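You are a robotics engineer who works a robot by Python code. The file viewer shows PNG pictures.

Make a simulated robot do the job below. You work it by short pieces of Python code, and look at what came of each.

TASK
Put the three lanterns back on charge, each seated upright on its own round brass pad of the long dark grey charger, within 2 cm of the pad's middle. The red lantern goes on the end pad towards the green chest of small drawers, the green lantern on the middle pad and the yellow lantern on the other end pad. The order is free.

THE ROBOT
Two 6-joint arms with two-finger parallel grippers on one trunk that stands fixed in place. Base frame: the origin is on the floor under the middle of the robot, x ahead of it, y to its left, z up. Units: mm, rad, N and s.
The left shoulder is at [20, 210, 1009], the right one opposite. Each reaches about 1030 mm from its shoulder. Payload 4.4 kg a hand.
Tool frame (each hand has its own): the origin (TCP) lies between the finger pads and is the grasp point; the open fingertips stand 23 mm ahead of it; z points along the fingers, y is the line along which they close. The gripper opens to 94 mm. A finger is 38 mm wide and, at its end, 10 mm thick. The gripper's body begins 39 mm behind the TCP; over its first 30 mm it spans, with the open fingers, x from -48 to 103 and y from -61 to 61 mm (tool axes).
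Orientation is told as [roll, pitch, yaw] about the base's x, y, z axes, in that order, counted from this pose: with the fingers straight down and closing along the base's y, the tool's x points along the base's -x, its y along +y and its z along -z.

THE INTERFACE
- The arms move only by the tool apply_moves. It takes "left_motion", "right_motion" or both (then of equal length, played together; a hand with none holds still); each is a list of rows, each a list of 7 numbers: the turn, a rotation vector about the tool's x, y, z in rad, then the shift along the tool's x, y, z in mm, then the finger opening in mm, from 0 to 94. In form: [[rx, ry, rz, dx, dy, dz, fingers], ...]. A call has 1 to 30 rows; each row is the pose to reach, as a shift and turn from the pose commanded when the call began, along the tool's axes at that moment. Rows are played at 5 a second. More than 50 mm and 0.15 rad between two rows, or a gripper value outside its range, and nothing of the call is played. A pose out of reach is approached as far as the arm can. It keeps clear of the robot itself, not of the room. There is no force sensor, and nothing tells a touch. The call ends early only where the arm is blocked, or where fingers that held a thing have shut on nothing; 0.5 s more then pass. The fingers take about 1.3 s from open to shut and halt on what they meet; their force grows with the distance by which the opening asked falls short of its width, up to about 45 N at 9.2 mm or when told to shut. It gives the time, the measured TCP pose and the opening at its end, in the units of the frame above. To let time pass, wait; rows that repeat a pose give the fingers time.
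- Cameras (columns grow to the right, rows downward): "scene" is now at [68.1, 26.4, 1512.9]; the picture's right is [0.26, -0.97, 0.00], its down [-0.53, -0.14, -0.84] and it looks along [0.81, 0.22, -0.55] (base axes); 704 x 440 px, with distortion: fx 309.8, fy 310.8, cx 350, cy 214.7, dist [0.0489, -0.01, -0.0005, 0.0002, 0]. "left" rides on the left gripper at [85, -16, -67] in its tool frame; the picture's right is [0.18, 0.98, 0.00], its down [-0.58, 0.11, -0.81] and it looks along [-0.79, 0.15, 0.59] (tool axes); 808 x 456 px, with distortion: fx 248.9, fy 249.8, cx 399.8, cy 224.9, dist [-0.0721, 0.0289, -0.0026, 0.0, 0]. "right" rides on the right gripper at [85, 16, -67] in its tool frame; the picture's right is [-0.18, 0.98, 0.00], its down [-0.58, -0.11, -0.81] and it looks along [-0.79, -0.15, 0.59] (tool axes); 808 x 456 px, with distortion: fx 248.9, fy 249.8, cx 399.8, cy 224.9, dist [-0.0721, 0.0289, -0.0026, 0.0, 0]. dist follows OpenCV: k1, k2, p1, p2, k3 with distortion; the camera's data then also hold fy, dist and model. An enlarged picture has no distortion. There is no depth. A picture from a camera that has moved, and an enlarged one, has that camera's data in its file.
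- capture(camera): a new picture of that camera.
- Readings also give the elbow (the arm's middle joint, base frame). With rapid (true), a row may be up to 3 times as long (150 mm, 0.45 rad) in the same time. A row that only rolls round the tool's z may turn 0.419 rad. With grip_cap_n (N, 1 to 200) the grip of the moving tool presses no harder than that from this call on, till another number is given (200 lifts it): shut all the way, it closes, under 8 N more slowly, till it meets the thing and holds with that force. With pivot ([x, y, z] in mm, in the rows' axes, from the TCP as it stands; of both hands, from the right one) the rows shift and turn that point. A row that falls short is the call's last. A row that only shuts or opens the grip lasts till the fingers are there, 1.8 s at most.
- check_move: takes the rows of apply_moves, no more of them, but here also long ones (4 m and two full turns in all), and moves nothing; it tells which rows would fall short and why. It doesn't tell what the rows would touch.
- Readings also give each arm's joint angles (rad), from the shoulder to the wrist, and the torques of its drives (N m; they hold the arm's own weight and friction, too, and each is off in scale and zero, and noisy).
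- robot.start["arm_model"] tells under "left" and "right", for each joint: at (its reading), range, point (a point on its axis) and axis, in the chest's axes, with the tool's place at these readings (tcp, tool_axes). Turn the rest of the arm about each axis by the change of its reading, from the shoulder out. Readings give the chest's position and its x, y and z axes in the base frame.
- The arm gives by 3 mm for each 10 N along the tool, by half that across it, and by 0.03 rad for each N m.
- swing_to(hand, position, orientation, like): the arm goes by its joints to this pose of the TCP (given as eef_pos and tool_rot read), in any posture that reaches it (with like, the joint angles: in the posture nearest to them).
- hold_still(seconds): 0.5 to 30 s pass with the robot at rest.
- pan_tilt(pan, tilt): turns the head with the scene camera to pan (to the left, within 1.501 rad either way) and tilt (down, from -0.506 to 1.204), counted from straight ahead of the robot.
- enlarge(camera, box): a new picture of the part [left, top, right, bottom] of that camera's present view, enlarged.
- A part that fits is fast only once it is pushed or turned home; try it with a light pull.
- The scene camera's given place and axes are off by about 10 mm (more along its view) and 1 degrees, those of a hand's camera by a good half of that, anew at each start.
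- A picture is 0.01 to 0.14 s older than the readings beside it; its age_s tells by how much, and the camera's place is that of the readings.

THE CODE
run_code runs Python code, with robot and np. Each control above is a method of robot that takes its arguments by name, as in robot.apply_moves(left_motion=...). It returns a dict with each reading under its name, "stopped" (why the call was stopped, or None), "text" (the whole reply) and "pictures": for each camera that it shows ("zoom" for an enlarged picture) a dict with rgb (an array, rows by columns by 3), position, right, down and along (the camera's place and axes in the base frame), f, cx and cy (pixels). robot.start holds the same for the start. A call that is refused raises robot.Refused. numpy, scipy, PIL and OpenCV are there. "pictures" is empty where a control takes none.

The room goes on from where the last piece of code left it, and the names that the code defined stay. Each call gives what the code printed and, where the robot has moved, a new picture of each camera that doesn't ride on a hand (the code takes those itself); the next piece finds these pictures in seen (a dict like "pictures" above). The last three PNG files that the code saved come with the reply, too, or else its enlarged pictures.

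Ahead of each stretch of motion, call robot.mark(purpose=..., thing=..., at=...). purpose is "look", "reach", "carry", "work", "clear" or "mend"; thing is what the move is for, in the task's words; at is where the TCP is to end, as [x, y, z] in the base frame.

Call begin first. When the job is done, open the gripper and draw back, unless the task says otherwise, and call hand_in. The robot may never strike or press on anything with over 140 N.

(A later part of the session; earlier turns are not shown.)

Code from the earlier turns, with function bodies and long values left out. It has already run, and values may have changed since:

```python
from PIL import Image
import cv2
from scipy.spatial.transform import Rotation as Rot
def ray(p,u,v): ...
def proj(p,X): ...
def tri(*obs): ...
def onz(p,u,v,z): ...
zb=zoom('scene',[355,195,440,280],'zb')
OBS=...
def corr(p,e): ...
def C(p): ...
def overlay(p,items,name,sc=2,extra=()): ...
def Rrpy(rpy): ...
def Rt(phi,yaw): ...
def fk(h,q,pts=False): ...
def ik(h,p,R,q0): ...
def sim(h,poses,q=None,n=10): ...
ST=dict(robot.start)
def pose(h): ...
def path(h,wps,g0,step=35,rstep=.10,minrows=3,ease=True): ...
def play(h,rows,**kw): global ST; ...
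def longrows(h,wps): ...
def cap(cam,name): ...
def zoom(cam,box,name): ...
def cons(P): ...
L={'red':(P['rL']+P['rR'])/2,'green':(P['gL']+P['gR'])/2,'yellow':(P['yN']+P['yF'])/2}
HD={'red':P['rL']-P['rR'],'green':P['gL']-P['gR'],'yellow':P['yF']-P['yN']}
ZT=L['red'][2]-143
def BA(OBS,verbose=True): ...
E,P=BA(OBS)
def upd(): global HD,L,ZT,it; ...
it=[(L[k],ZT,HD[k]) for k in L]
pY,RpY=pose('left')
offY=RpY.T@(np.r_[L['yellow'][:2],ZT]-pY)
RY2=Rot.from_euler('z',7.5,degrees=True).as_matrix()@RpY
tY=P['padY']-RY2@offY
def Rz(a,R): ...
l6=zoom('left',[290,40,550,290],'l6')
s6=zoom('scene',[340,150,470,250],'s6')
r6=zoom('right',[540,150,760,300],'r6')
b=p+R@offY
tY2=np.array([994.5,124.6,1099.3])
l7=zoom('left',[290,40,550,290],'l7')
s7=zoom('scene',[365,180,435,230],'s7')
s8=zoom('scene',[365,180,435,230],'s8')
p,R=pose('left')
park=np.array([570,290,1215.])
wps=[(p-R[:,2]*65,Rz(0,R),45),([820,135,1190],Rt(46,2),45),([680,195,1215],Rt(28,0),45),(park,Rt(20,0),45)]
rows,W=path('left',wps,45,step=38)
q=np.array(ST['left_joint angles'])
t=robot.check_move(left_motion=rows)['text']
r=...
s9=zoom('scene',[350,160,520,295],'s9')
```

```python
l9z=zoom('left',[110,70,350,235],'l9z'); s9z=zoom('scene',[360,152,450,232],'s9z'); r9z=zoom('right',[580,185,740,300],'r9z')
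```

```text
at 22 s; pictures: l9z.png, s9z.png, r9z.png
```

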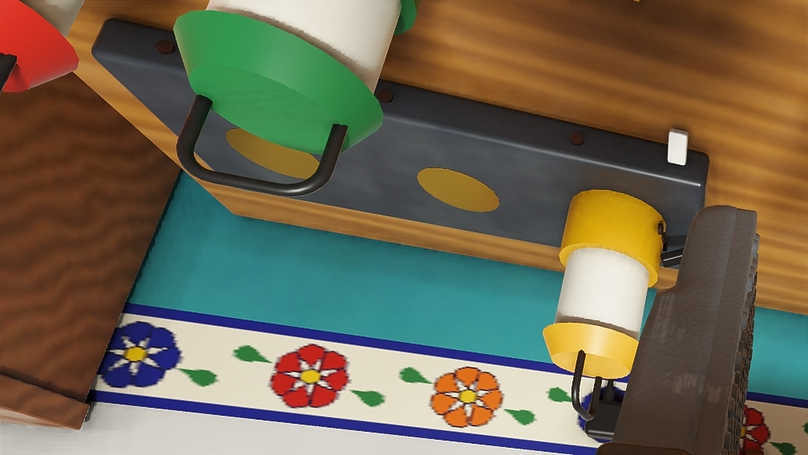

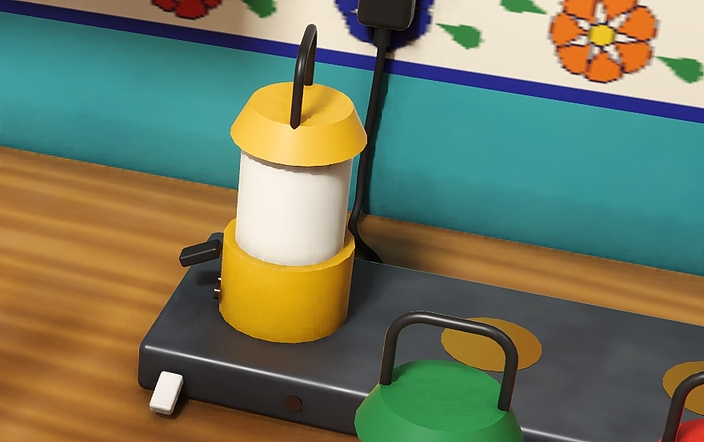

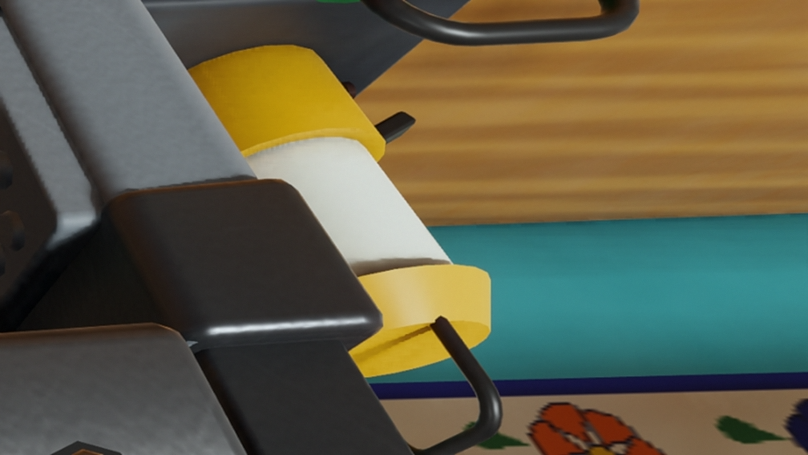

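```python
OBS['padG']=[(zb,522,101),(l9z,458,189.5)]; OBS['padR'].append((l9z,274,153))
OBS['gL'].append((l9z,340,126)); OBS['gR'].append((l9z,204,99))
OBS['f0'].append((l9z,137,354));OBS['f1'].append((l9z,309,376));OBS['f2'].append((l9z,467,396))
OBS['f2'].append((l7,36,40)); OBS['f5'].append((l7,660,161))
OBS['y2N']=[(s9z,294.5,125),(l9z,582,353),(r9z,440,321)]; OBS['y2F']=[(s9z,309,84),(l9z,599,377)]
E,P=BA(OBS); upd()
c=(P['y2N']+P['y2F'])/2; print('yellow now',c,c-P['padY'],c[2]-L['green'][2])
```

```text
torn [ 802.3 -402.9  837.8] [[-0.2, 0.9], [-0.1, 1.3], [0.0, -0.3]]
grapas [ 766.9 -737.5  518. ] [[-0.4, -0.1], [-0.6, 0.3], [0.4, -0.3]]
tFL [ 764.4 1200.9  887.5] [[-0.4, 0.7], [-0.3, 0.3]]
tFR [ 610.9 -234.5  885.9] [[-0.4, -1.5], [-0.2, -0.3]]
tBR [1161.8 -292.9  887.2] [[-0.2, 0.0], [-0.2, 0.0]]
padY [1002.3  126.   927.5] [[-2.4, 0.5], [-0.1, -1.6], [-0.6, 1.7]]
padG [989.4  -3.7 927.4] [[-0.4, -0.6], [0.1, -0.2]]
padR [ 976.5 -133.2  927.3] [[0.8, -1.1], [1.0, 0.4], [-0.4, -0.1]]
tag [713.2 181.4 892.8] [[1.0, 0.4], [0.3, 0.1]]
rL [ 764.2  -81.3 1029.4] [[-1.3, 0.6], [-1.2, -0.4], [0.7, -0.2]]
rR [ 760.2 -138.1 1029.1] [[-0.6, -1.9], [-0.3, -0.4]]
gL [ 779.    46.5 1029.3] [[1.0, 1.0], [-0.1, -1.2], [-0.7, 0.5], [1.3, 0.5]]
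gR [ 773.5   -9.3 1029.6] [[1.5, -1.2], [0.1, -0.5], [-0.9, 0.3], [1.9, -0.2]]
yN [ 730.9  110.8 1029.1] [[1.0, 1.5], [-2.8, 0.3], [1.3, 0.2]]
yF [ 788.5  104.7 1029.8] [[1.7, 0.1], [0.0, -0.1], [0.3, -0.2]]
rsw [ 699.1 -102.9  914.8] [[-1.4, -0.7], [-0.4, 0.3], [-0.2, -0.3]]
gsw [711.9  26.3 915.6] [[-1.2, -1.5], [-0.6, -0.6]]
y2N [ 972.2  123.  1063.8] [[1.3, 1.1], [0.4, -0.9], [0.1, 0.6]]
y2F [1028.5  123.8 1064.5] [[0.1, 0.4], [0.0, 0.2]]
lA [ 1.717 -2.828]
lB [-0.313 -3.667]
lC [-3.298 -1.741]
rA [ 4.641 -0.316]
rB [-2.797  0.386]
rC [-2.368  4.486]
rD [4.381 2.566]
59.781986403193834 {'scene': array([ 9.082,  6.403, 18.615, -0.002, -0.008, -0.007]), 'left': array([-0.244,  0.218, -7.388, -0.005,  0.005,  0.005]), 'right': array([-2.045,  0.015,  3.894, -0.006,  0.004, -0.004])}
red [ 762.212 -109.713 1029.265] 85.90750217805822 56.98906137737846
green [ 776.222   18.566 1029.489] 84.37862680248328 56.05794565026862
yellow [ 759.712  107.778 1029.448] -6.086799495474327 57.93518881917832
886.2649451633561
yellow now [1000.329  123.443 1064.146] [ -1.989  -2.605 136.648] 34.6566750203674
at 22 s; pictures: none, as the robot has not moved
```

```python
overlay(s9z,[(c,c[2]-143,np.array([1,0,0.]))],'o1');overlay(l9z,[(c,c[2]-143,np.array([1,0,0.]))],'o2')
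s10=zoom('scene',[365,180,435,230],'s10')
a=np.hstack([s['rgb'][150:330,160:420] for s in (s7,s8,s10)])
Image.fromarray(cv2.resize(a,None,fx=2,fy=2,interpolation=cv2.INTER_CUBIC)).save('cmp.png')
for s in (s7,s8,s10):
    im=s['rgb'].astype(int); m=(im[:,280:310,0]-im[:,280:310,2]>70)[:330]; print(np.nonzero(m.mean(1)>.5)[0].max())
print(proj(C(s7),[[960,120,925],[960,120,924],[961,120,925]]))
Image.open('o1.png').save('o1.png')
```

```text
287
300
300
[[279.686 300.545]
 [279.488 302.748]
 [280.111 299.154]]
at 22 s; pictures: s10.png, cmp.png, o1.png
```

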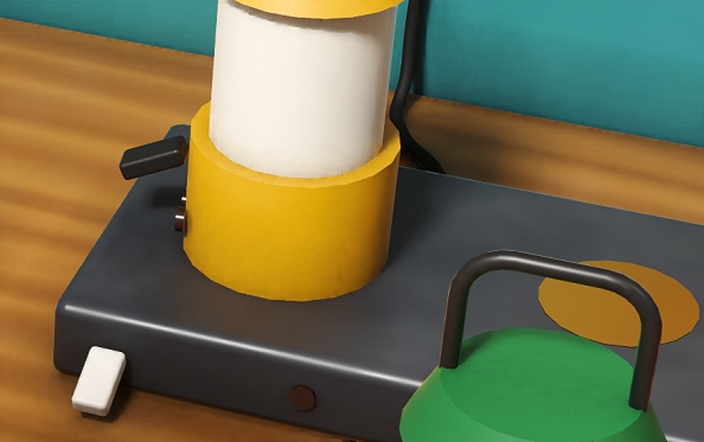

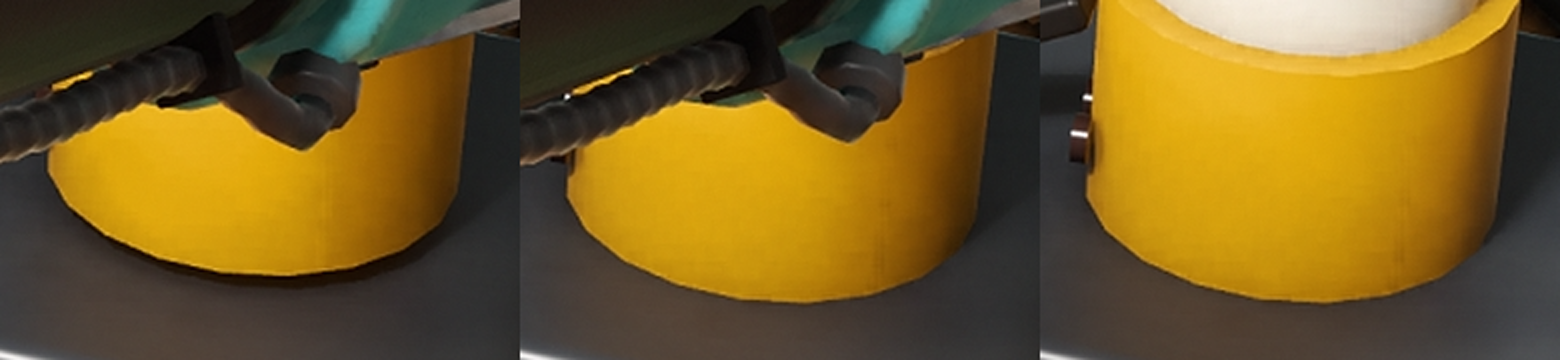

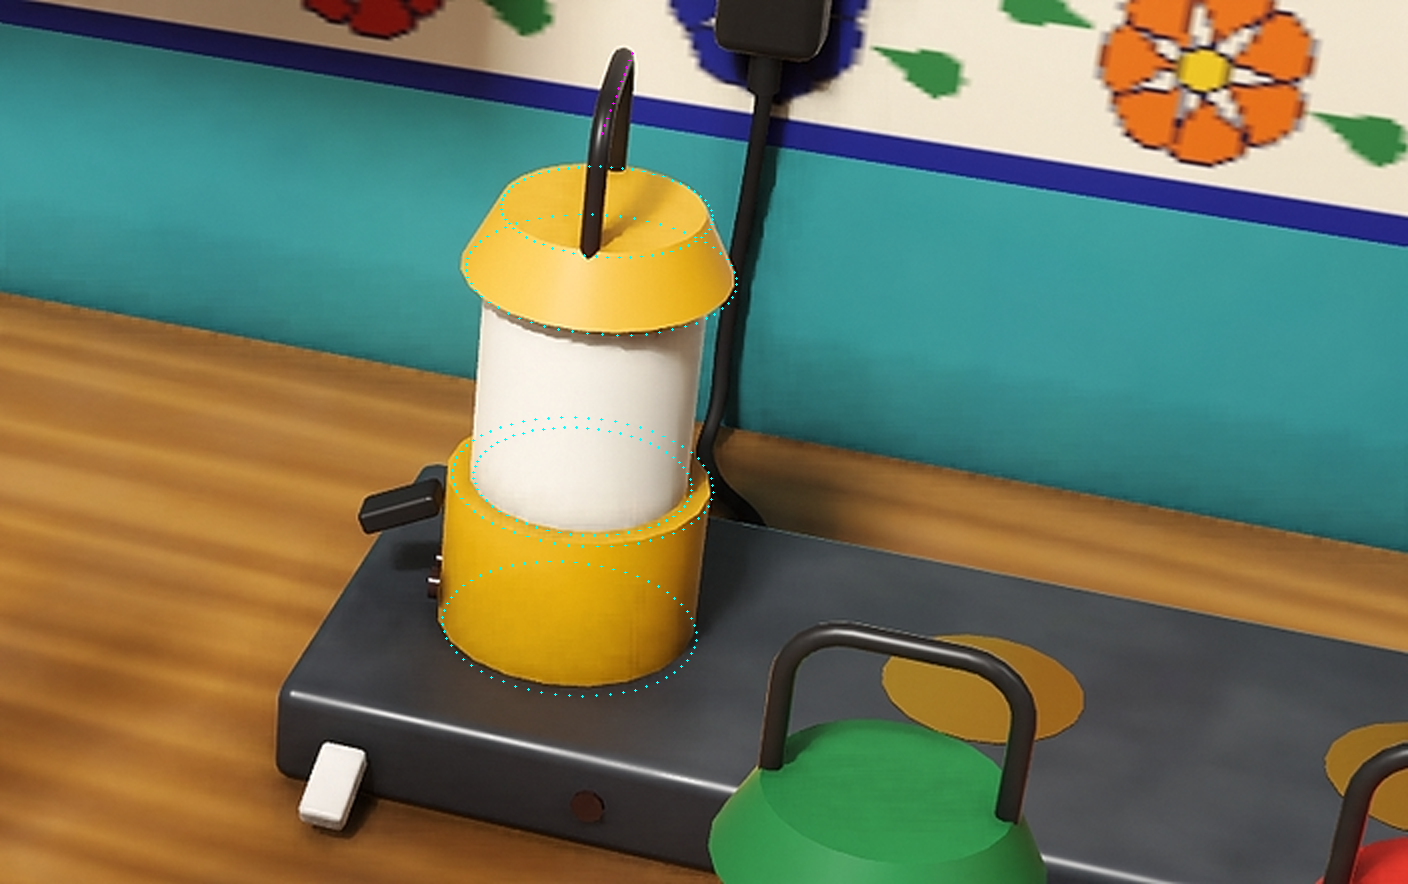

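```python
RG=Rt(70,-6)
gG=L['green']+[0,0,27.5]
preG=gG-RG[:,2]*65
rows,W=path('right',[(preG,RG,88)],94,step=30,rstep=.09)
t=robot.check_move(right_motion=rows)['text']; print(len(rows),t)
t2=robot.check_move(right_motion=longrows('right',[(preG,RG),(gG,RG),([790,19,1110],RG),([989,-4,1112],Rt(70,0)),([989,-4,1089],Rt(70,0))]))['text'];print(t2)
if 'every row' in t and 'every row' in t2:
    robot.mark(purpose='reach',thing='green lantern',at=gG.tolist())
    r=play('right',rows)
    r10=zoom('right',[190,0,560,260],'r10')
    p,R=pose('right')
    ex=[np.array([gG+RG@[x,s*44,23] for x in np.linspace(-19,19,20)]+[gG+RG@[x,s*44,z] for x in(-19,19) for z in np.linspace(-22,23,30)]) for s in(-1,1)]
    overlay(r10,it[:2],'o1',extra=ex)
```

```text
18 every row is in reach
every row is in reach
t 25.8 stopped None [712.7, 24.4, 1080.9] [  0.    -70.073  -6.188] gap 88.0 q [-0.407, 0.728, 0.0, 1.925, -2.346, 0.908, 2.421] tq [-10.56, -31.41, 2.12, -8.12, -0.83, 0.65, 0.03]
at 26 s; pictures: scene, r10.png, o1.png
```

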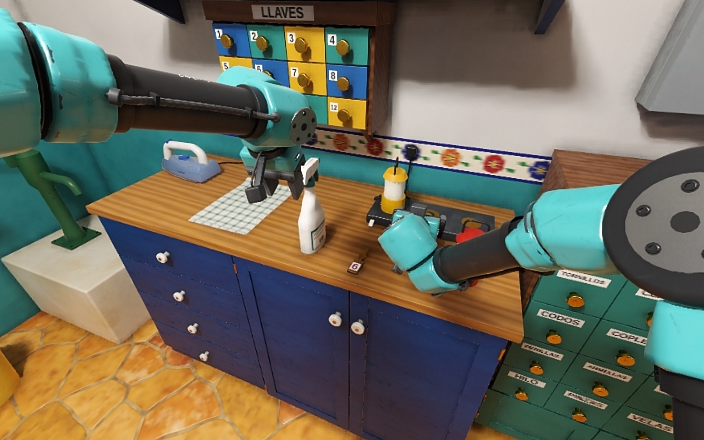

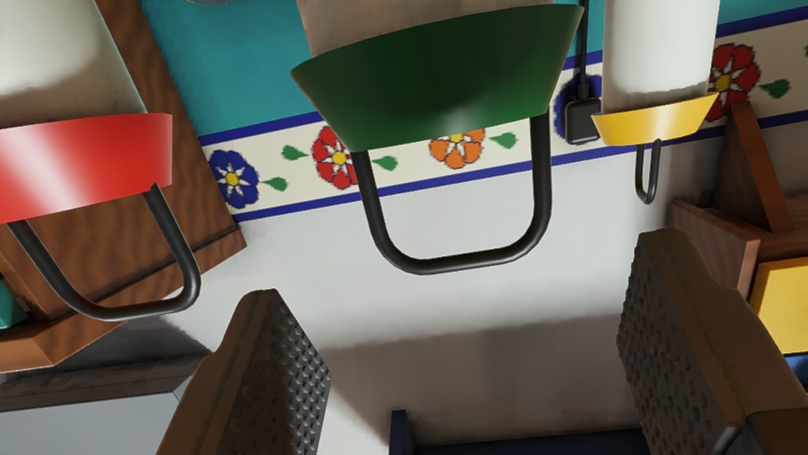

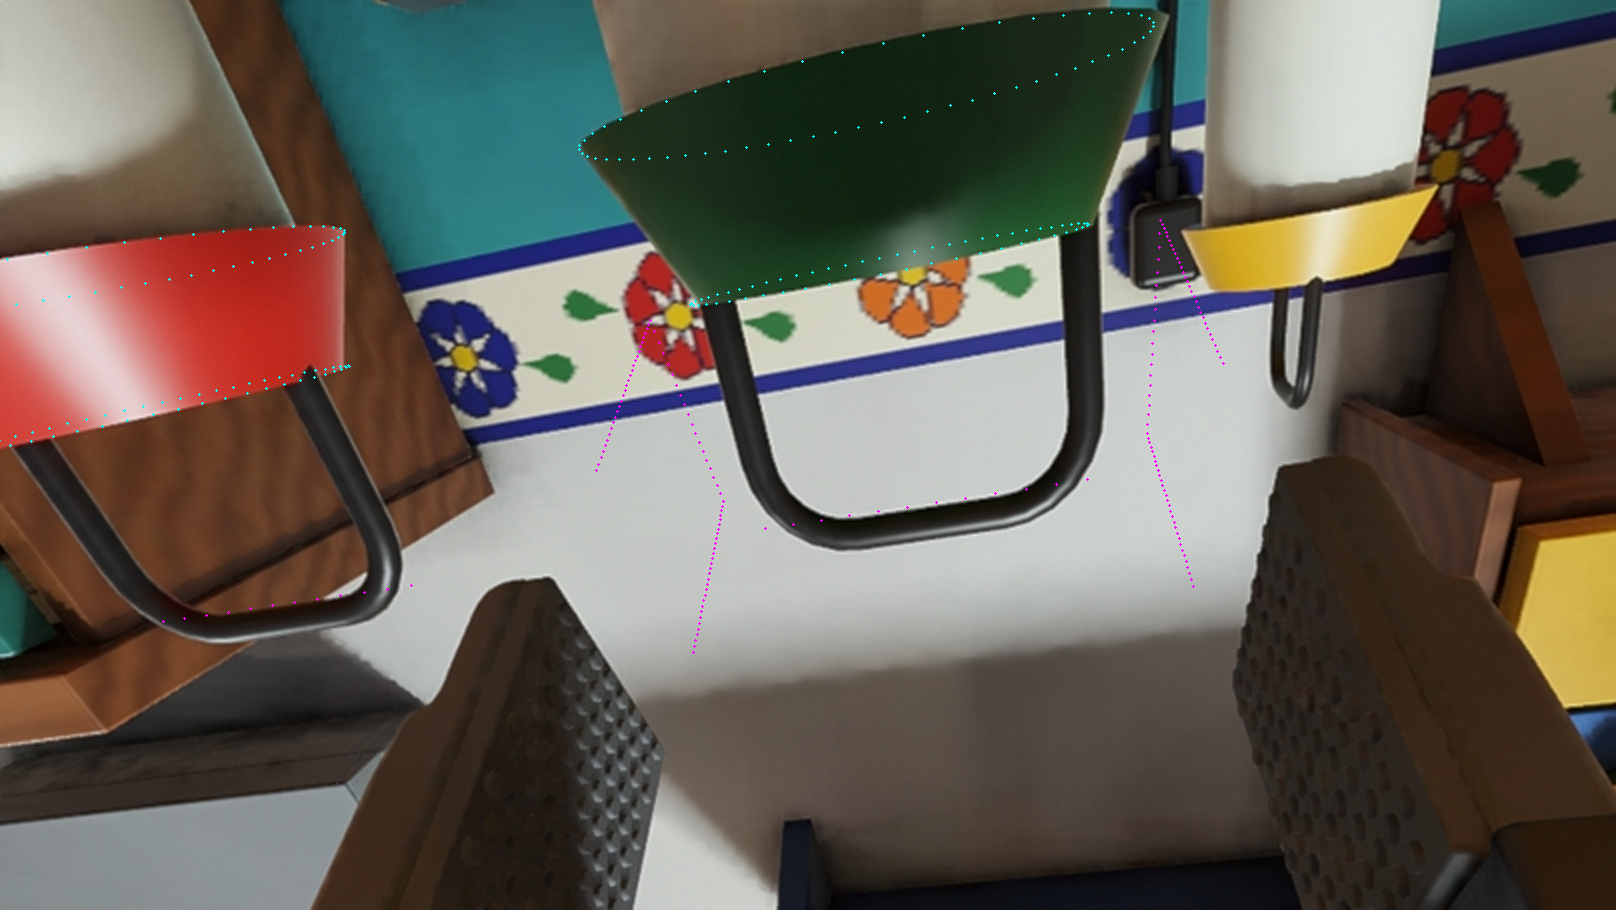

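```python
gG=np.array([776,19.0,1056.5])
rows,W=path('right',[(gG,RG,88)],88,step=20)
rows.append(rows[-1][:6]+[0.])
robot.mark(purpose='reach',thing='green lantern',at=gG.tolist())
r=play('right',rows)
pG,RpG=pose('right')
r11=zoom('right',[240,40,580,290],'r11'); l11=zoom('left',[40,0,300,160],'l11')
```

```text
t 28.4 stopped None [776.4, 18.6, 1055.8] [  0.458 -70.073  -5.959] gap 61.5 q [-0.344, 0.836, 0.0, 1.749, -2.384, 0.831, 2.389] tq [-12.72, -34.07, 2.23, -8.83, -0.75, 0.56, -0.02]
at 28 s; pictures: scene, r11.png, l11.png
```

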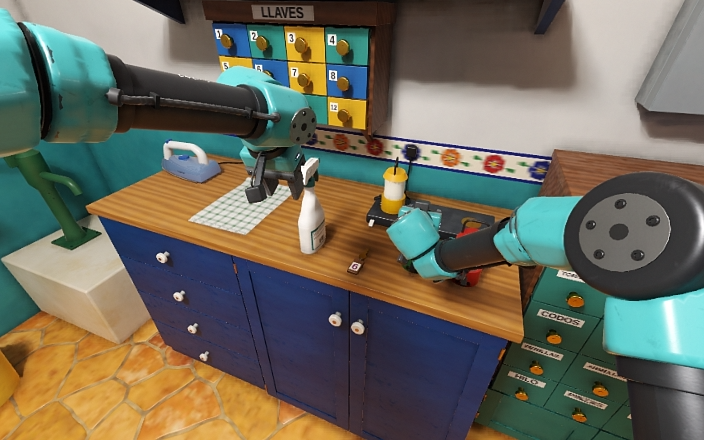

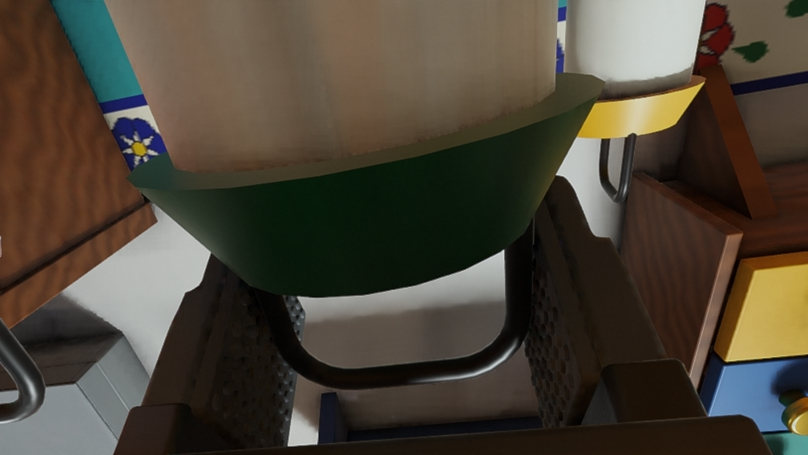

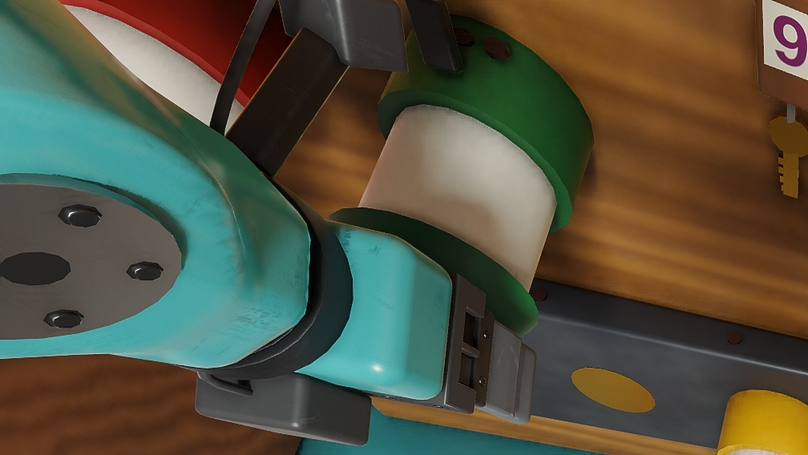

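```python
ZB=ZT+2; prof=[(39.5,0),(39.5,51),(33,51),(39.5,121),(30.5,141)]
offG=RpG.T@(np.r_[L['green'][:2],ZB]-pG)
RG2=Rz(6,RpG)
tG=np.r_[P['padG'][:2],ZB+34]-RG2@offG; print(tG)
wps=[(pG+[4,0,22],RpG,0),(pG+[32,-2,47],Rz(1,RpG),0),([865,10,1111],Rz(3,RpG),0),([950,0,1110],Rz(5.5,RpG),0),(tG+[0,0,11],RG2,0)]
rows,W=path('right',wps,0,step=21)
t=robot.check_move(right_motion=rows)['text']; print(len(rows),t)
if 'every row' in t:
    robot.mark(purpose='carry',thing='green lantern',at=tG.tolist())
    r=play('right',rows)
    r12=zoom('right',[240,40,580,290],'r12'); s12=zoom('scene',[380,170,500,250],'s12'); l12=zoom('left',[170,90,330,220],'l12')
    p,R=pose('right'); b=p+R@offG; print(b)
    overlay(s12,[(b,b[2],R[:,1])],'o1');overlay(l12,[(b,b[2],R[:,1])],'o2'); Image.fromarray(r12['rgb']).save('r12.png')
```

```text
[ 989.553   -3.602 1089.8  ]
16 every row is in reach
t 32.0 stopped None [991.4, -3.3, 1097.6] [  0.516 -69.844  -0.63 ] gap 61.5 q [-0.291, 1.251, 0.0, 0.707, -1.637, 0.394, 1.419] tq [-16.67, -46.93, 2.36, -13.27, -1.43, -0.42, 0.05]
[990.557  -3.286 930.067]
at 32 s; pictures: scene, o1.png, o2.png, r12.png
```

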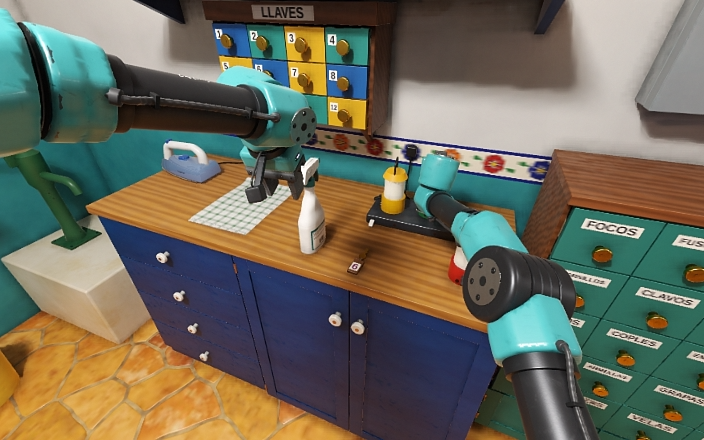

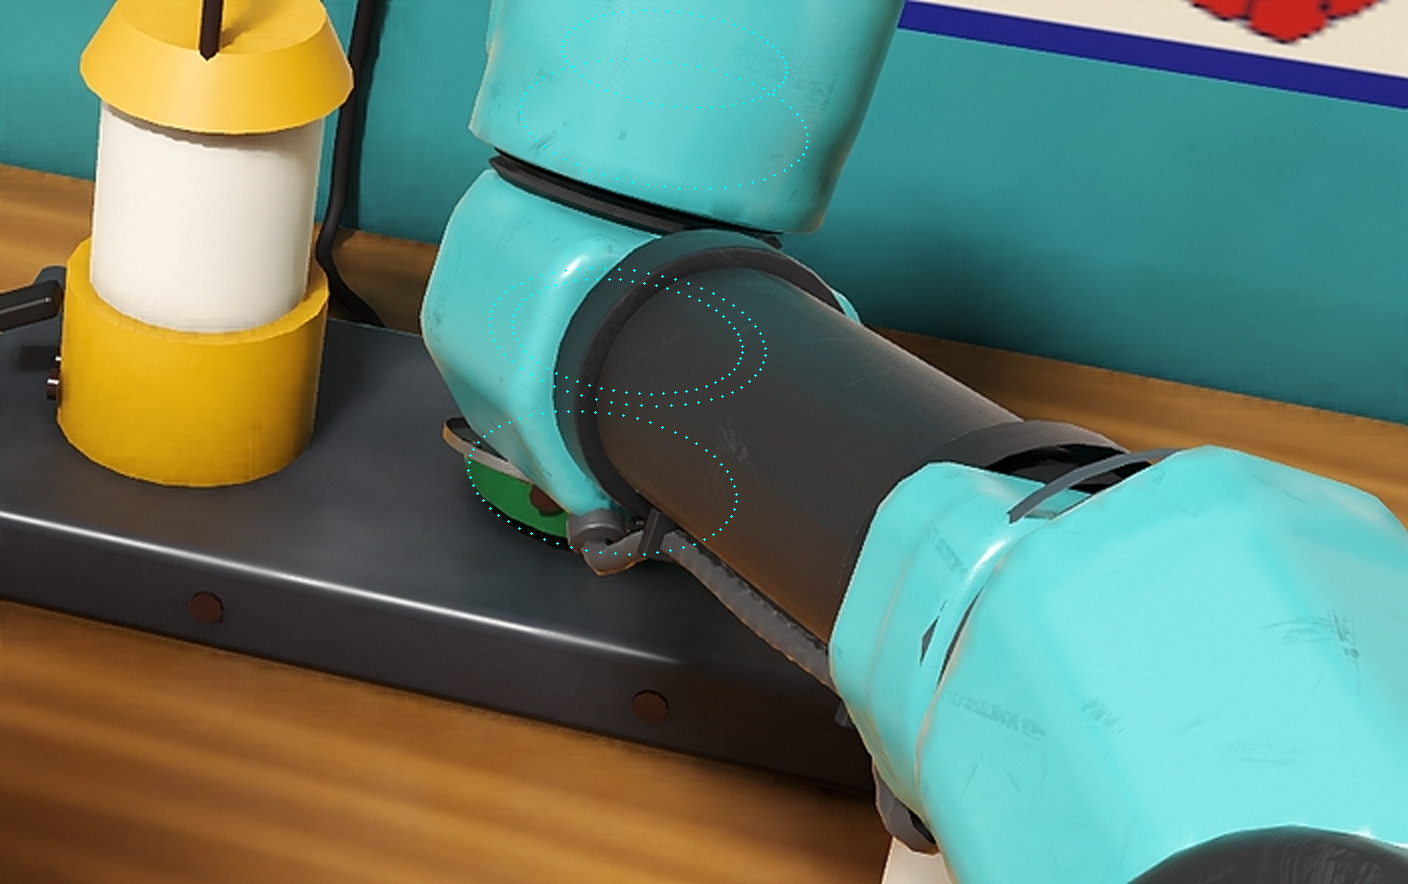

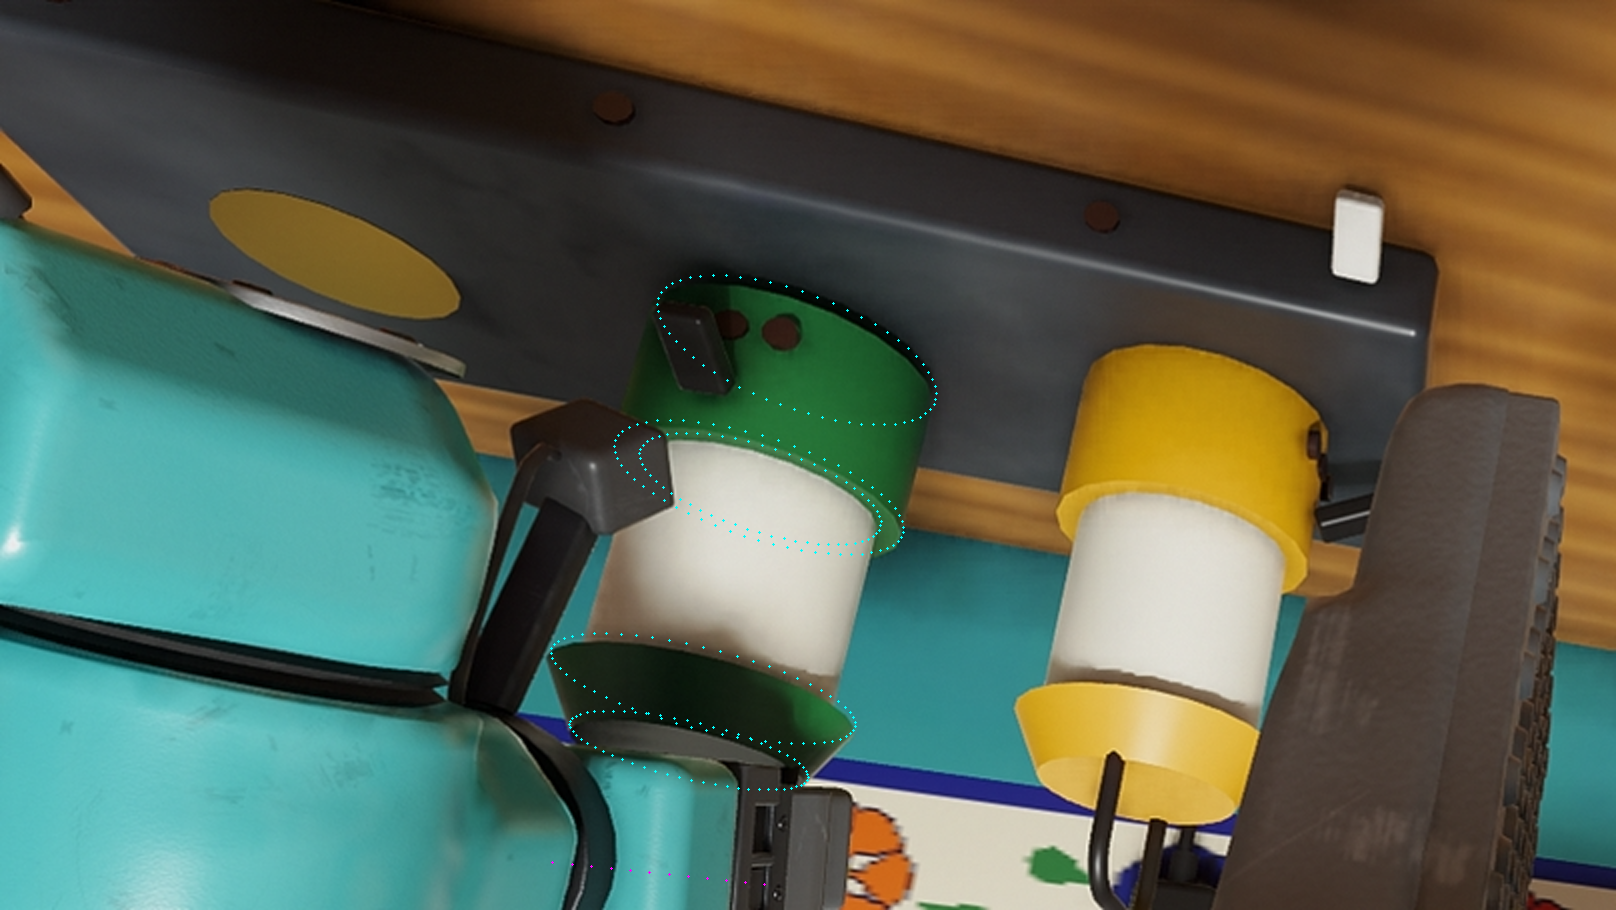

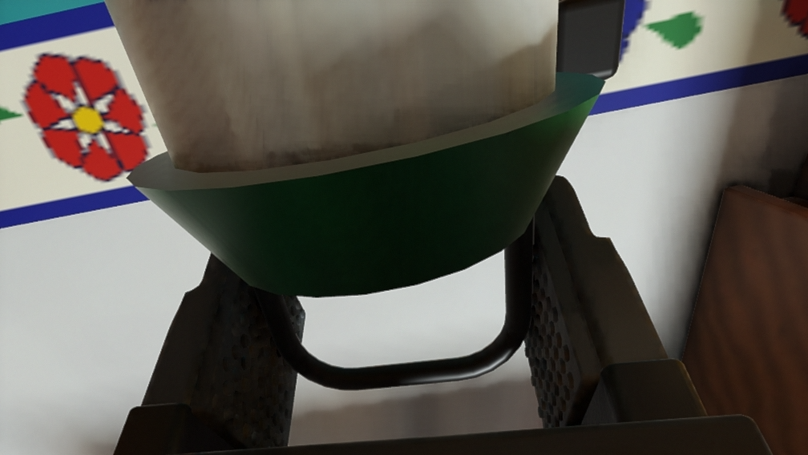

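```python
tG2=np.array([989.3,-3.8,1088.5])
rows,W=path('right',[(tG2,Rz(5.5,RpG),0)],0,minrows=3)
r=play('right',rows)
r13=zoom('right',[240,40,580,290],'r13'); s13=zoom('scene',[380,170,500,250],'s13'); l13=zoom('left',[170,90,330,220],'l13')
```

```text
t 32.9 stopped None [988.3, -6.1, 1090.8] [  0.516 -69.786  -0.057] gap 61.5 q [-0.276, 1.232, 0.0, 0.764, -1.742, 0.377, 1.522] tq [-16.39, -46.45, 2.6, -12.72, -1.15, -0.4, 0.01]
at 33 s; pictures: scene, r13.png, s13.png, l13.png
```

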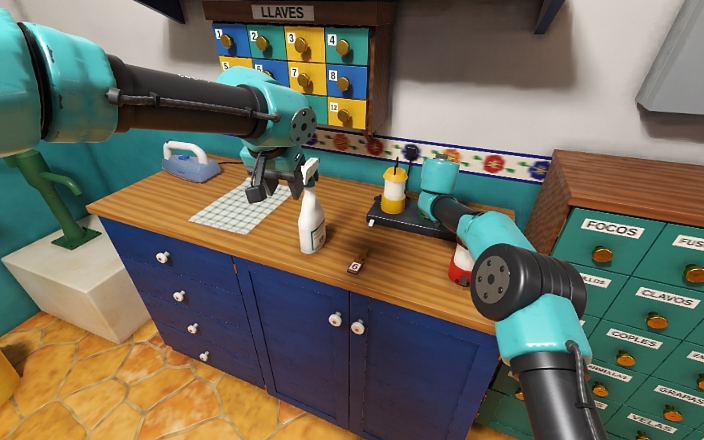

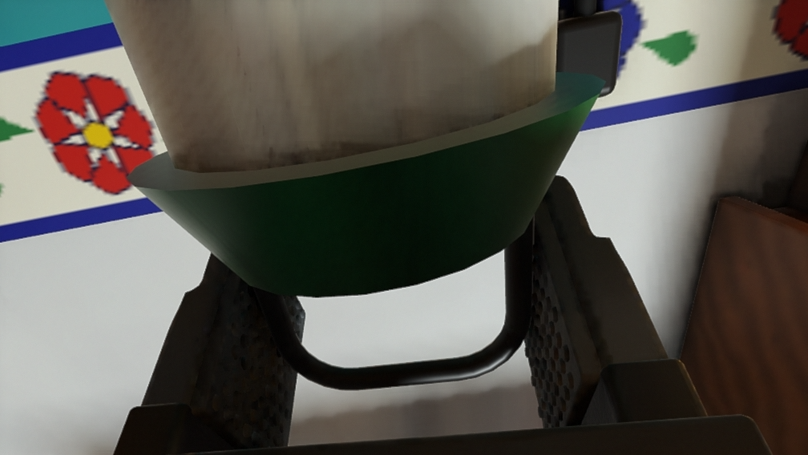

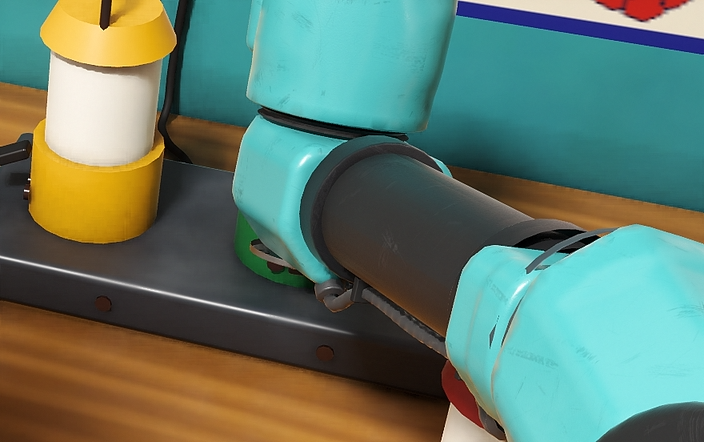

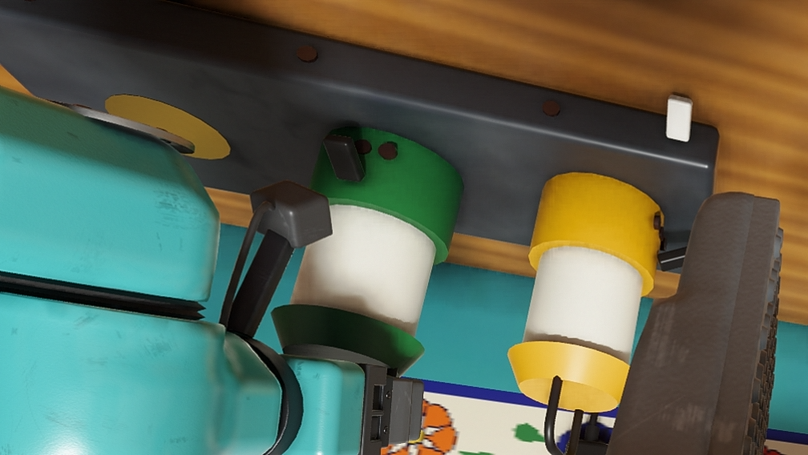

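```python
p,R=pose('right')
robot.mark(purpose='clear',thing='green lantern',at=p.tolist())
r=play('right',[[0,0,0,0,0,0,88.]])
p,R=pose('right')
RR_=Rt(68,-5.5)
gR=np.array([762,-110.0,1056.5])
wps=[(p-R[:,2]*60+[0,0,3],R,88),([810,-15,1138],Rt(68,-2),88),([745,-62,1130],Rt(68,-4.5),88),([727,-106.5,1090],RR_,88)]
rows,W=path('right',wps,88,step=32); print(W)
t=robot.check_move(right_motion=rows)['text']; print(len(rows),t)
if 'every row' in t and r['right_finger_gap']>80:
    robot.mark(purpose='reach',thing='red lantern',at=gR.tolist())
    r=play('right',rows)
    r14=zoom('right',[230,0,660,260],'r14')
    ex=[np.array([gR+RR_@[x,s*44,23] for x in np.linspace(-19,19,20)]+[gR+RR_@[x,s*44,z] for x in(-19,19) for z in np.linspace(-22,23,30)]) for s in(-1,1)]
    overlay(r14,[(L['red'],ZB,HD['red']),(P['padG'],ZB+35,np.array([0,1.,0]))],'o1',extra=ex)
    s14=zoom('scene',[360,150,520,290],'s14'); overlay(s14,[(L['red'],ZB,HD['red']),(P['padG'],ZB+35,np.array([0,1.,0]))],'o2')
```

```text
t 33.9 stopped None [988.2, -5.7, 1091.3] [  0.917 -70.302  -0.516] gap 88.2 q [-0.272, 1.23, 0.0, 0.77, -1.777, 0.374, 1.557] tq [-15.44, -43.33, 2.48, -11.08, -0.96, -0.28, 0.04]
[[ 977.903   -5.72  1096.28 ]
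 [ 962.385   -5.814 1103.381]
 [ 942.309   -6.02  1111.237]
 [ 918.112   -6.413 1118.266]
 [ 889.978   -7.475 1125.64 ]
 [ 859.603   -9.436 1132.418]
 [ 829.315  -12.401 1136.977]
 [ 801.142  -17.258 1137.86 ]
 [ 773.292  -33.022 1135.839]
 [ 751.593  -53.302 1132.129]
 [ 739.866  -70.34  1126.112]
 [ 732.322  -85.426 1113.325]
 [ 728.329  -97.893 1099.819]
 [ 727.    -106.5   1090.   ]]
14 every row is in reach
t 37.2 stopped None [726.7, -105.3, 1089.7] [ -0.573 -67.895  -4.927] gap 88.2 q [-0.19, 0.593, 0.0, 1.972, -2.532, 0.735, 2.433] tq [-10.72, -29.96, 2.49, -8.48, -0.43, 0.46, 0.01]
at 37 s; pictures: scene, o1.png, s14.png, o2.png
```

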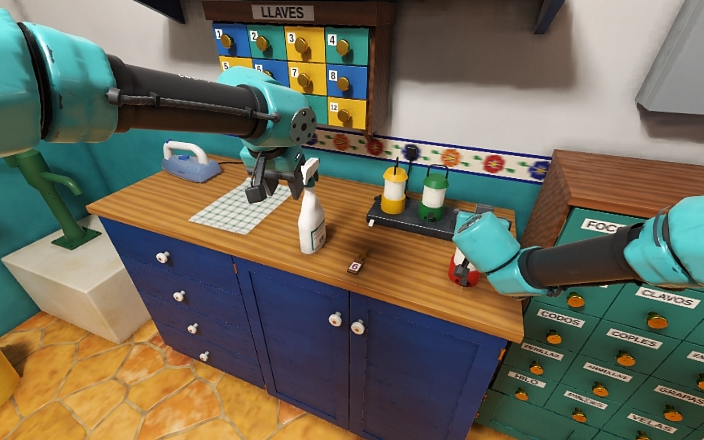

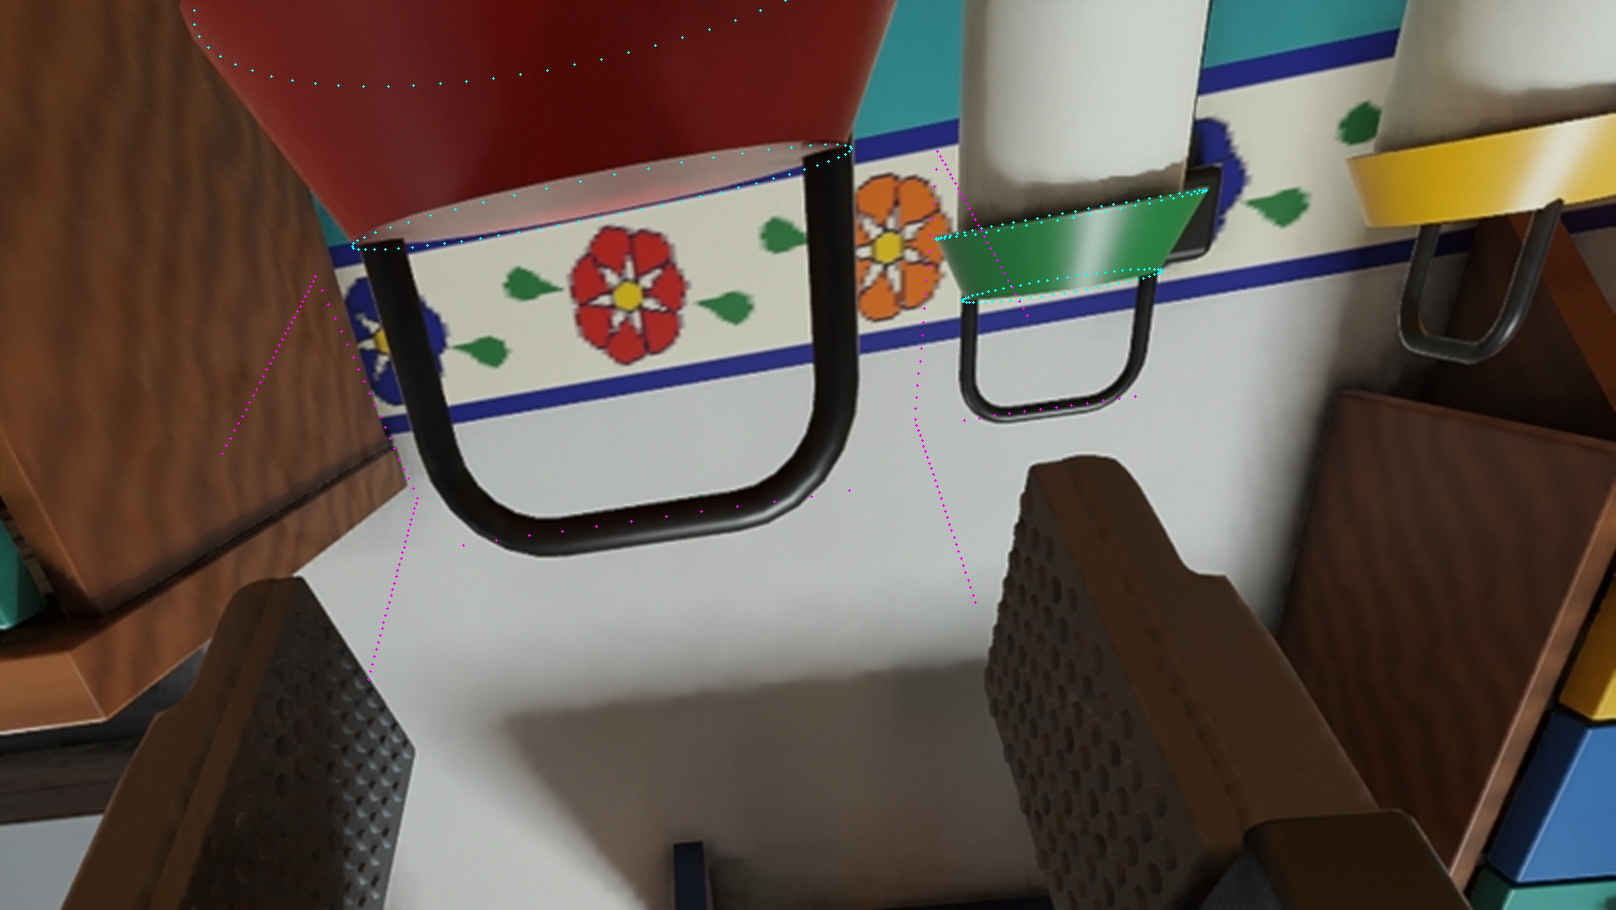

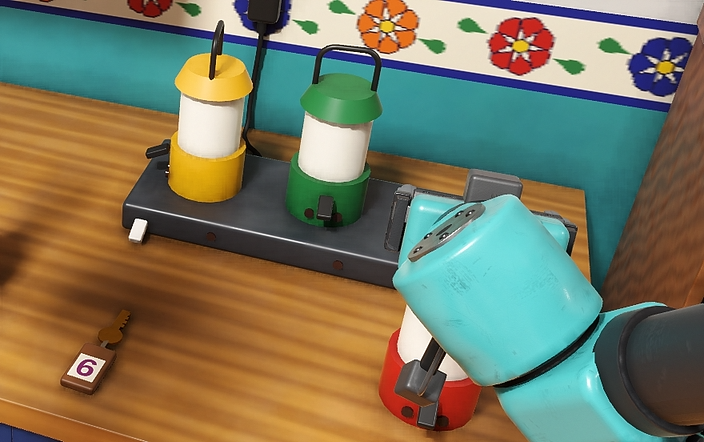

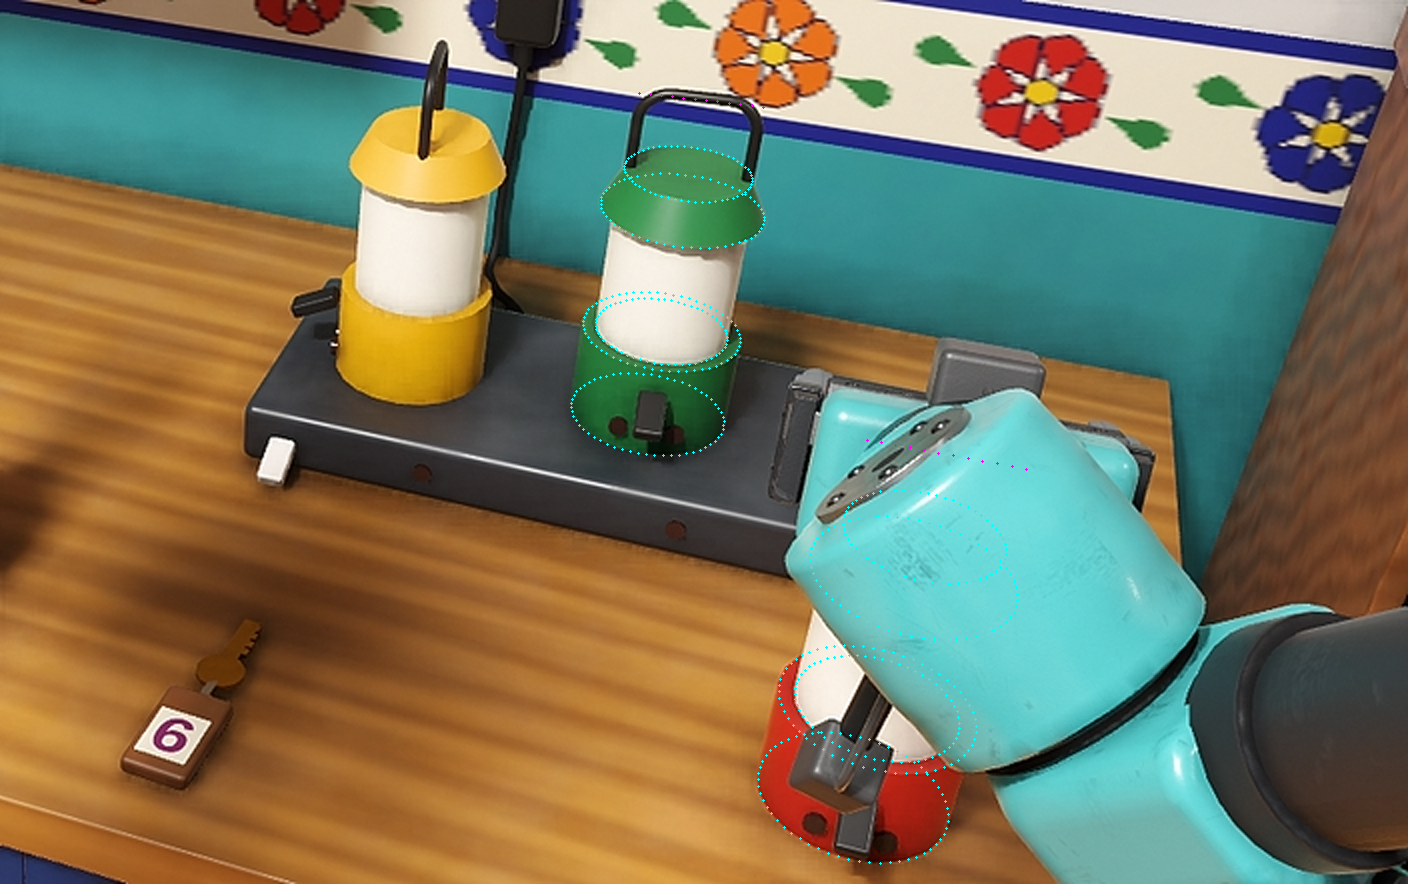

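```python
rows,W=path('right',[(gR,RR_,88)],88,step=18)
rows.append(rows[-1][:6]+[0.])
r=play('right',rows)
pR,RpR=pose('right')
r15=zoom('right',[240,40,580,290],'r15')
offR=RpR.T@(np.r_[L['red'][0],pR[1],ZB]-pR)
RR2=Rz(-0.5,RpR)
tR=np.r_[P['padR'][:2],ZB+34]-RR2@offR; print(tR)
wps=[(pR+[4,0,22],RpR,0),(pR+[32,-3,47],RpR,0),([850,-120,1112],RR2,0),([935,-129,1112],RR2,0),(tR+[0,0,12],RR2,0)]
rows,W=path('right',wps,0,step=21)
t=robot.check_move(right_motion=rows)['text']; print(len(rows),t)
if 'every row' in t and r['stopped'] is None and 59.5<r['right_finger_gap']<63.5 and np.linalg.norm(pR-gR)<5:
    robot.mark(purpose='carry',thing='red lantern',at=tR.tolist())
    r=play('right',rows)
    r16=zoom('right',[240,40,580,290],'r16'); s16=zoom('scene',[410,170,530,255],'s16'); l16=zoom('left',[100,70,300,220],'l16')
    p,R=pose('right'); b=p+R@offR; print(b)
    overlay(s16,[(b,b[2],R[:,1])],'o1');overlay(l16,[(b,b[2],R[:,1])],'o2'); Image.fromarray(np.hstack([r15['rgb'],r16['rgb']])).save('r16.png')
```

```text
t 39.5 stopped None [763.4, -111.3, 1057.3] [ -0.859 -67.781  -4.698] gap 61.2 q [-0.148, 0.684, 0.0, 1.878, -2.585, 0.719, 2.456] tq [-11.63, -31.61, 2.64, -8.12, -0.42, 0.58, 0.08]
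[ 977.653 -133.205 1091.3  ]
16 every row is in reach
t 43.2 stopped None [976.5, -132.9, 1102.6] [ -0.401 -68.239  -5.443] gap 61.2 q [-0.148, 1.056, 0.0, 0.993, -1.915, 0.384, 1.693] tq [-16.84, -44.21, 2.47, -12.7, -0.98, -0.19, 0.06]
[ 976.704 -132.512  933.561]
at 43 s; pictures: scene, o1.png, o2.png, r16.png
```

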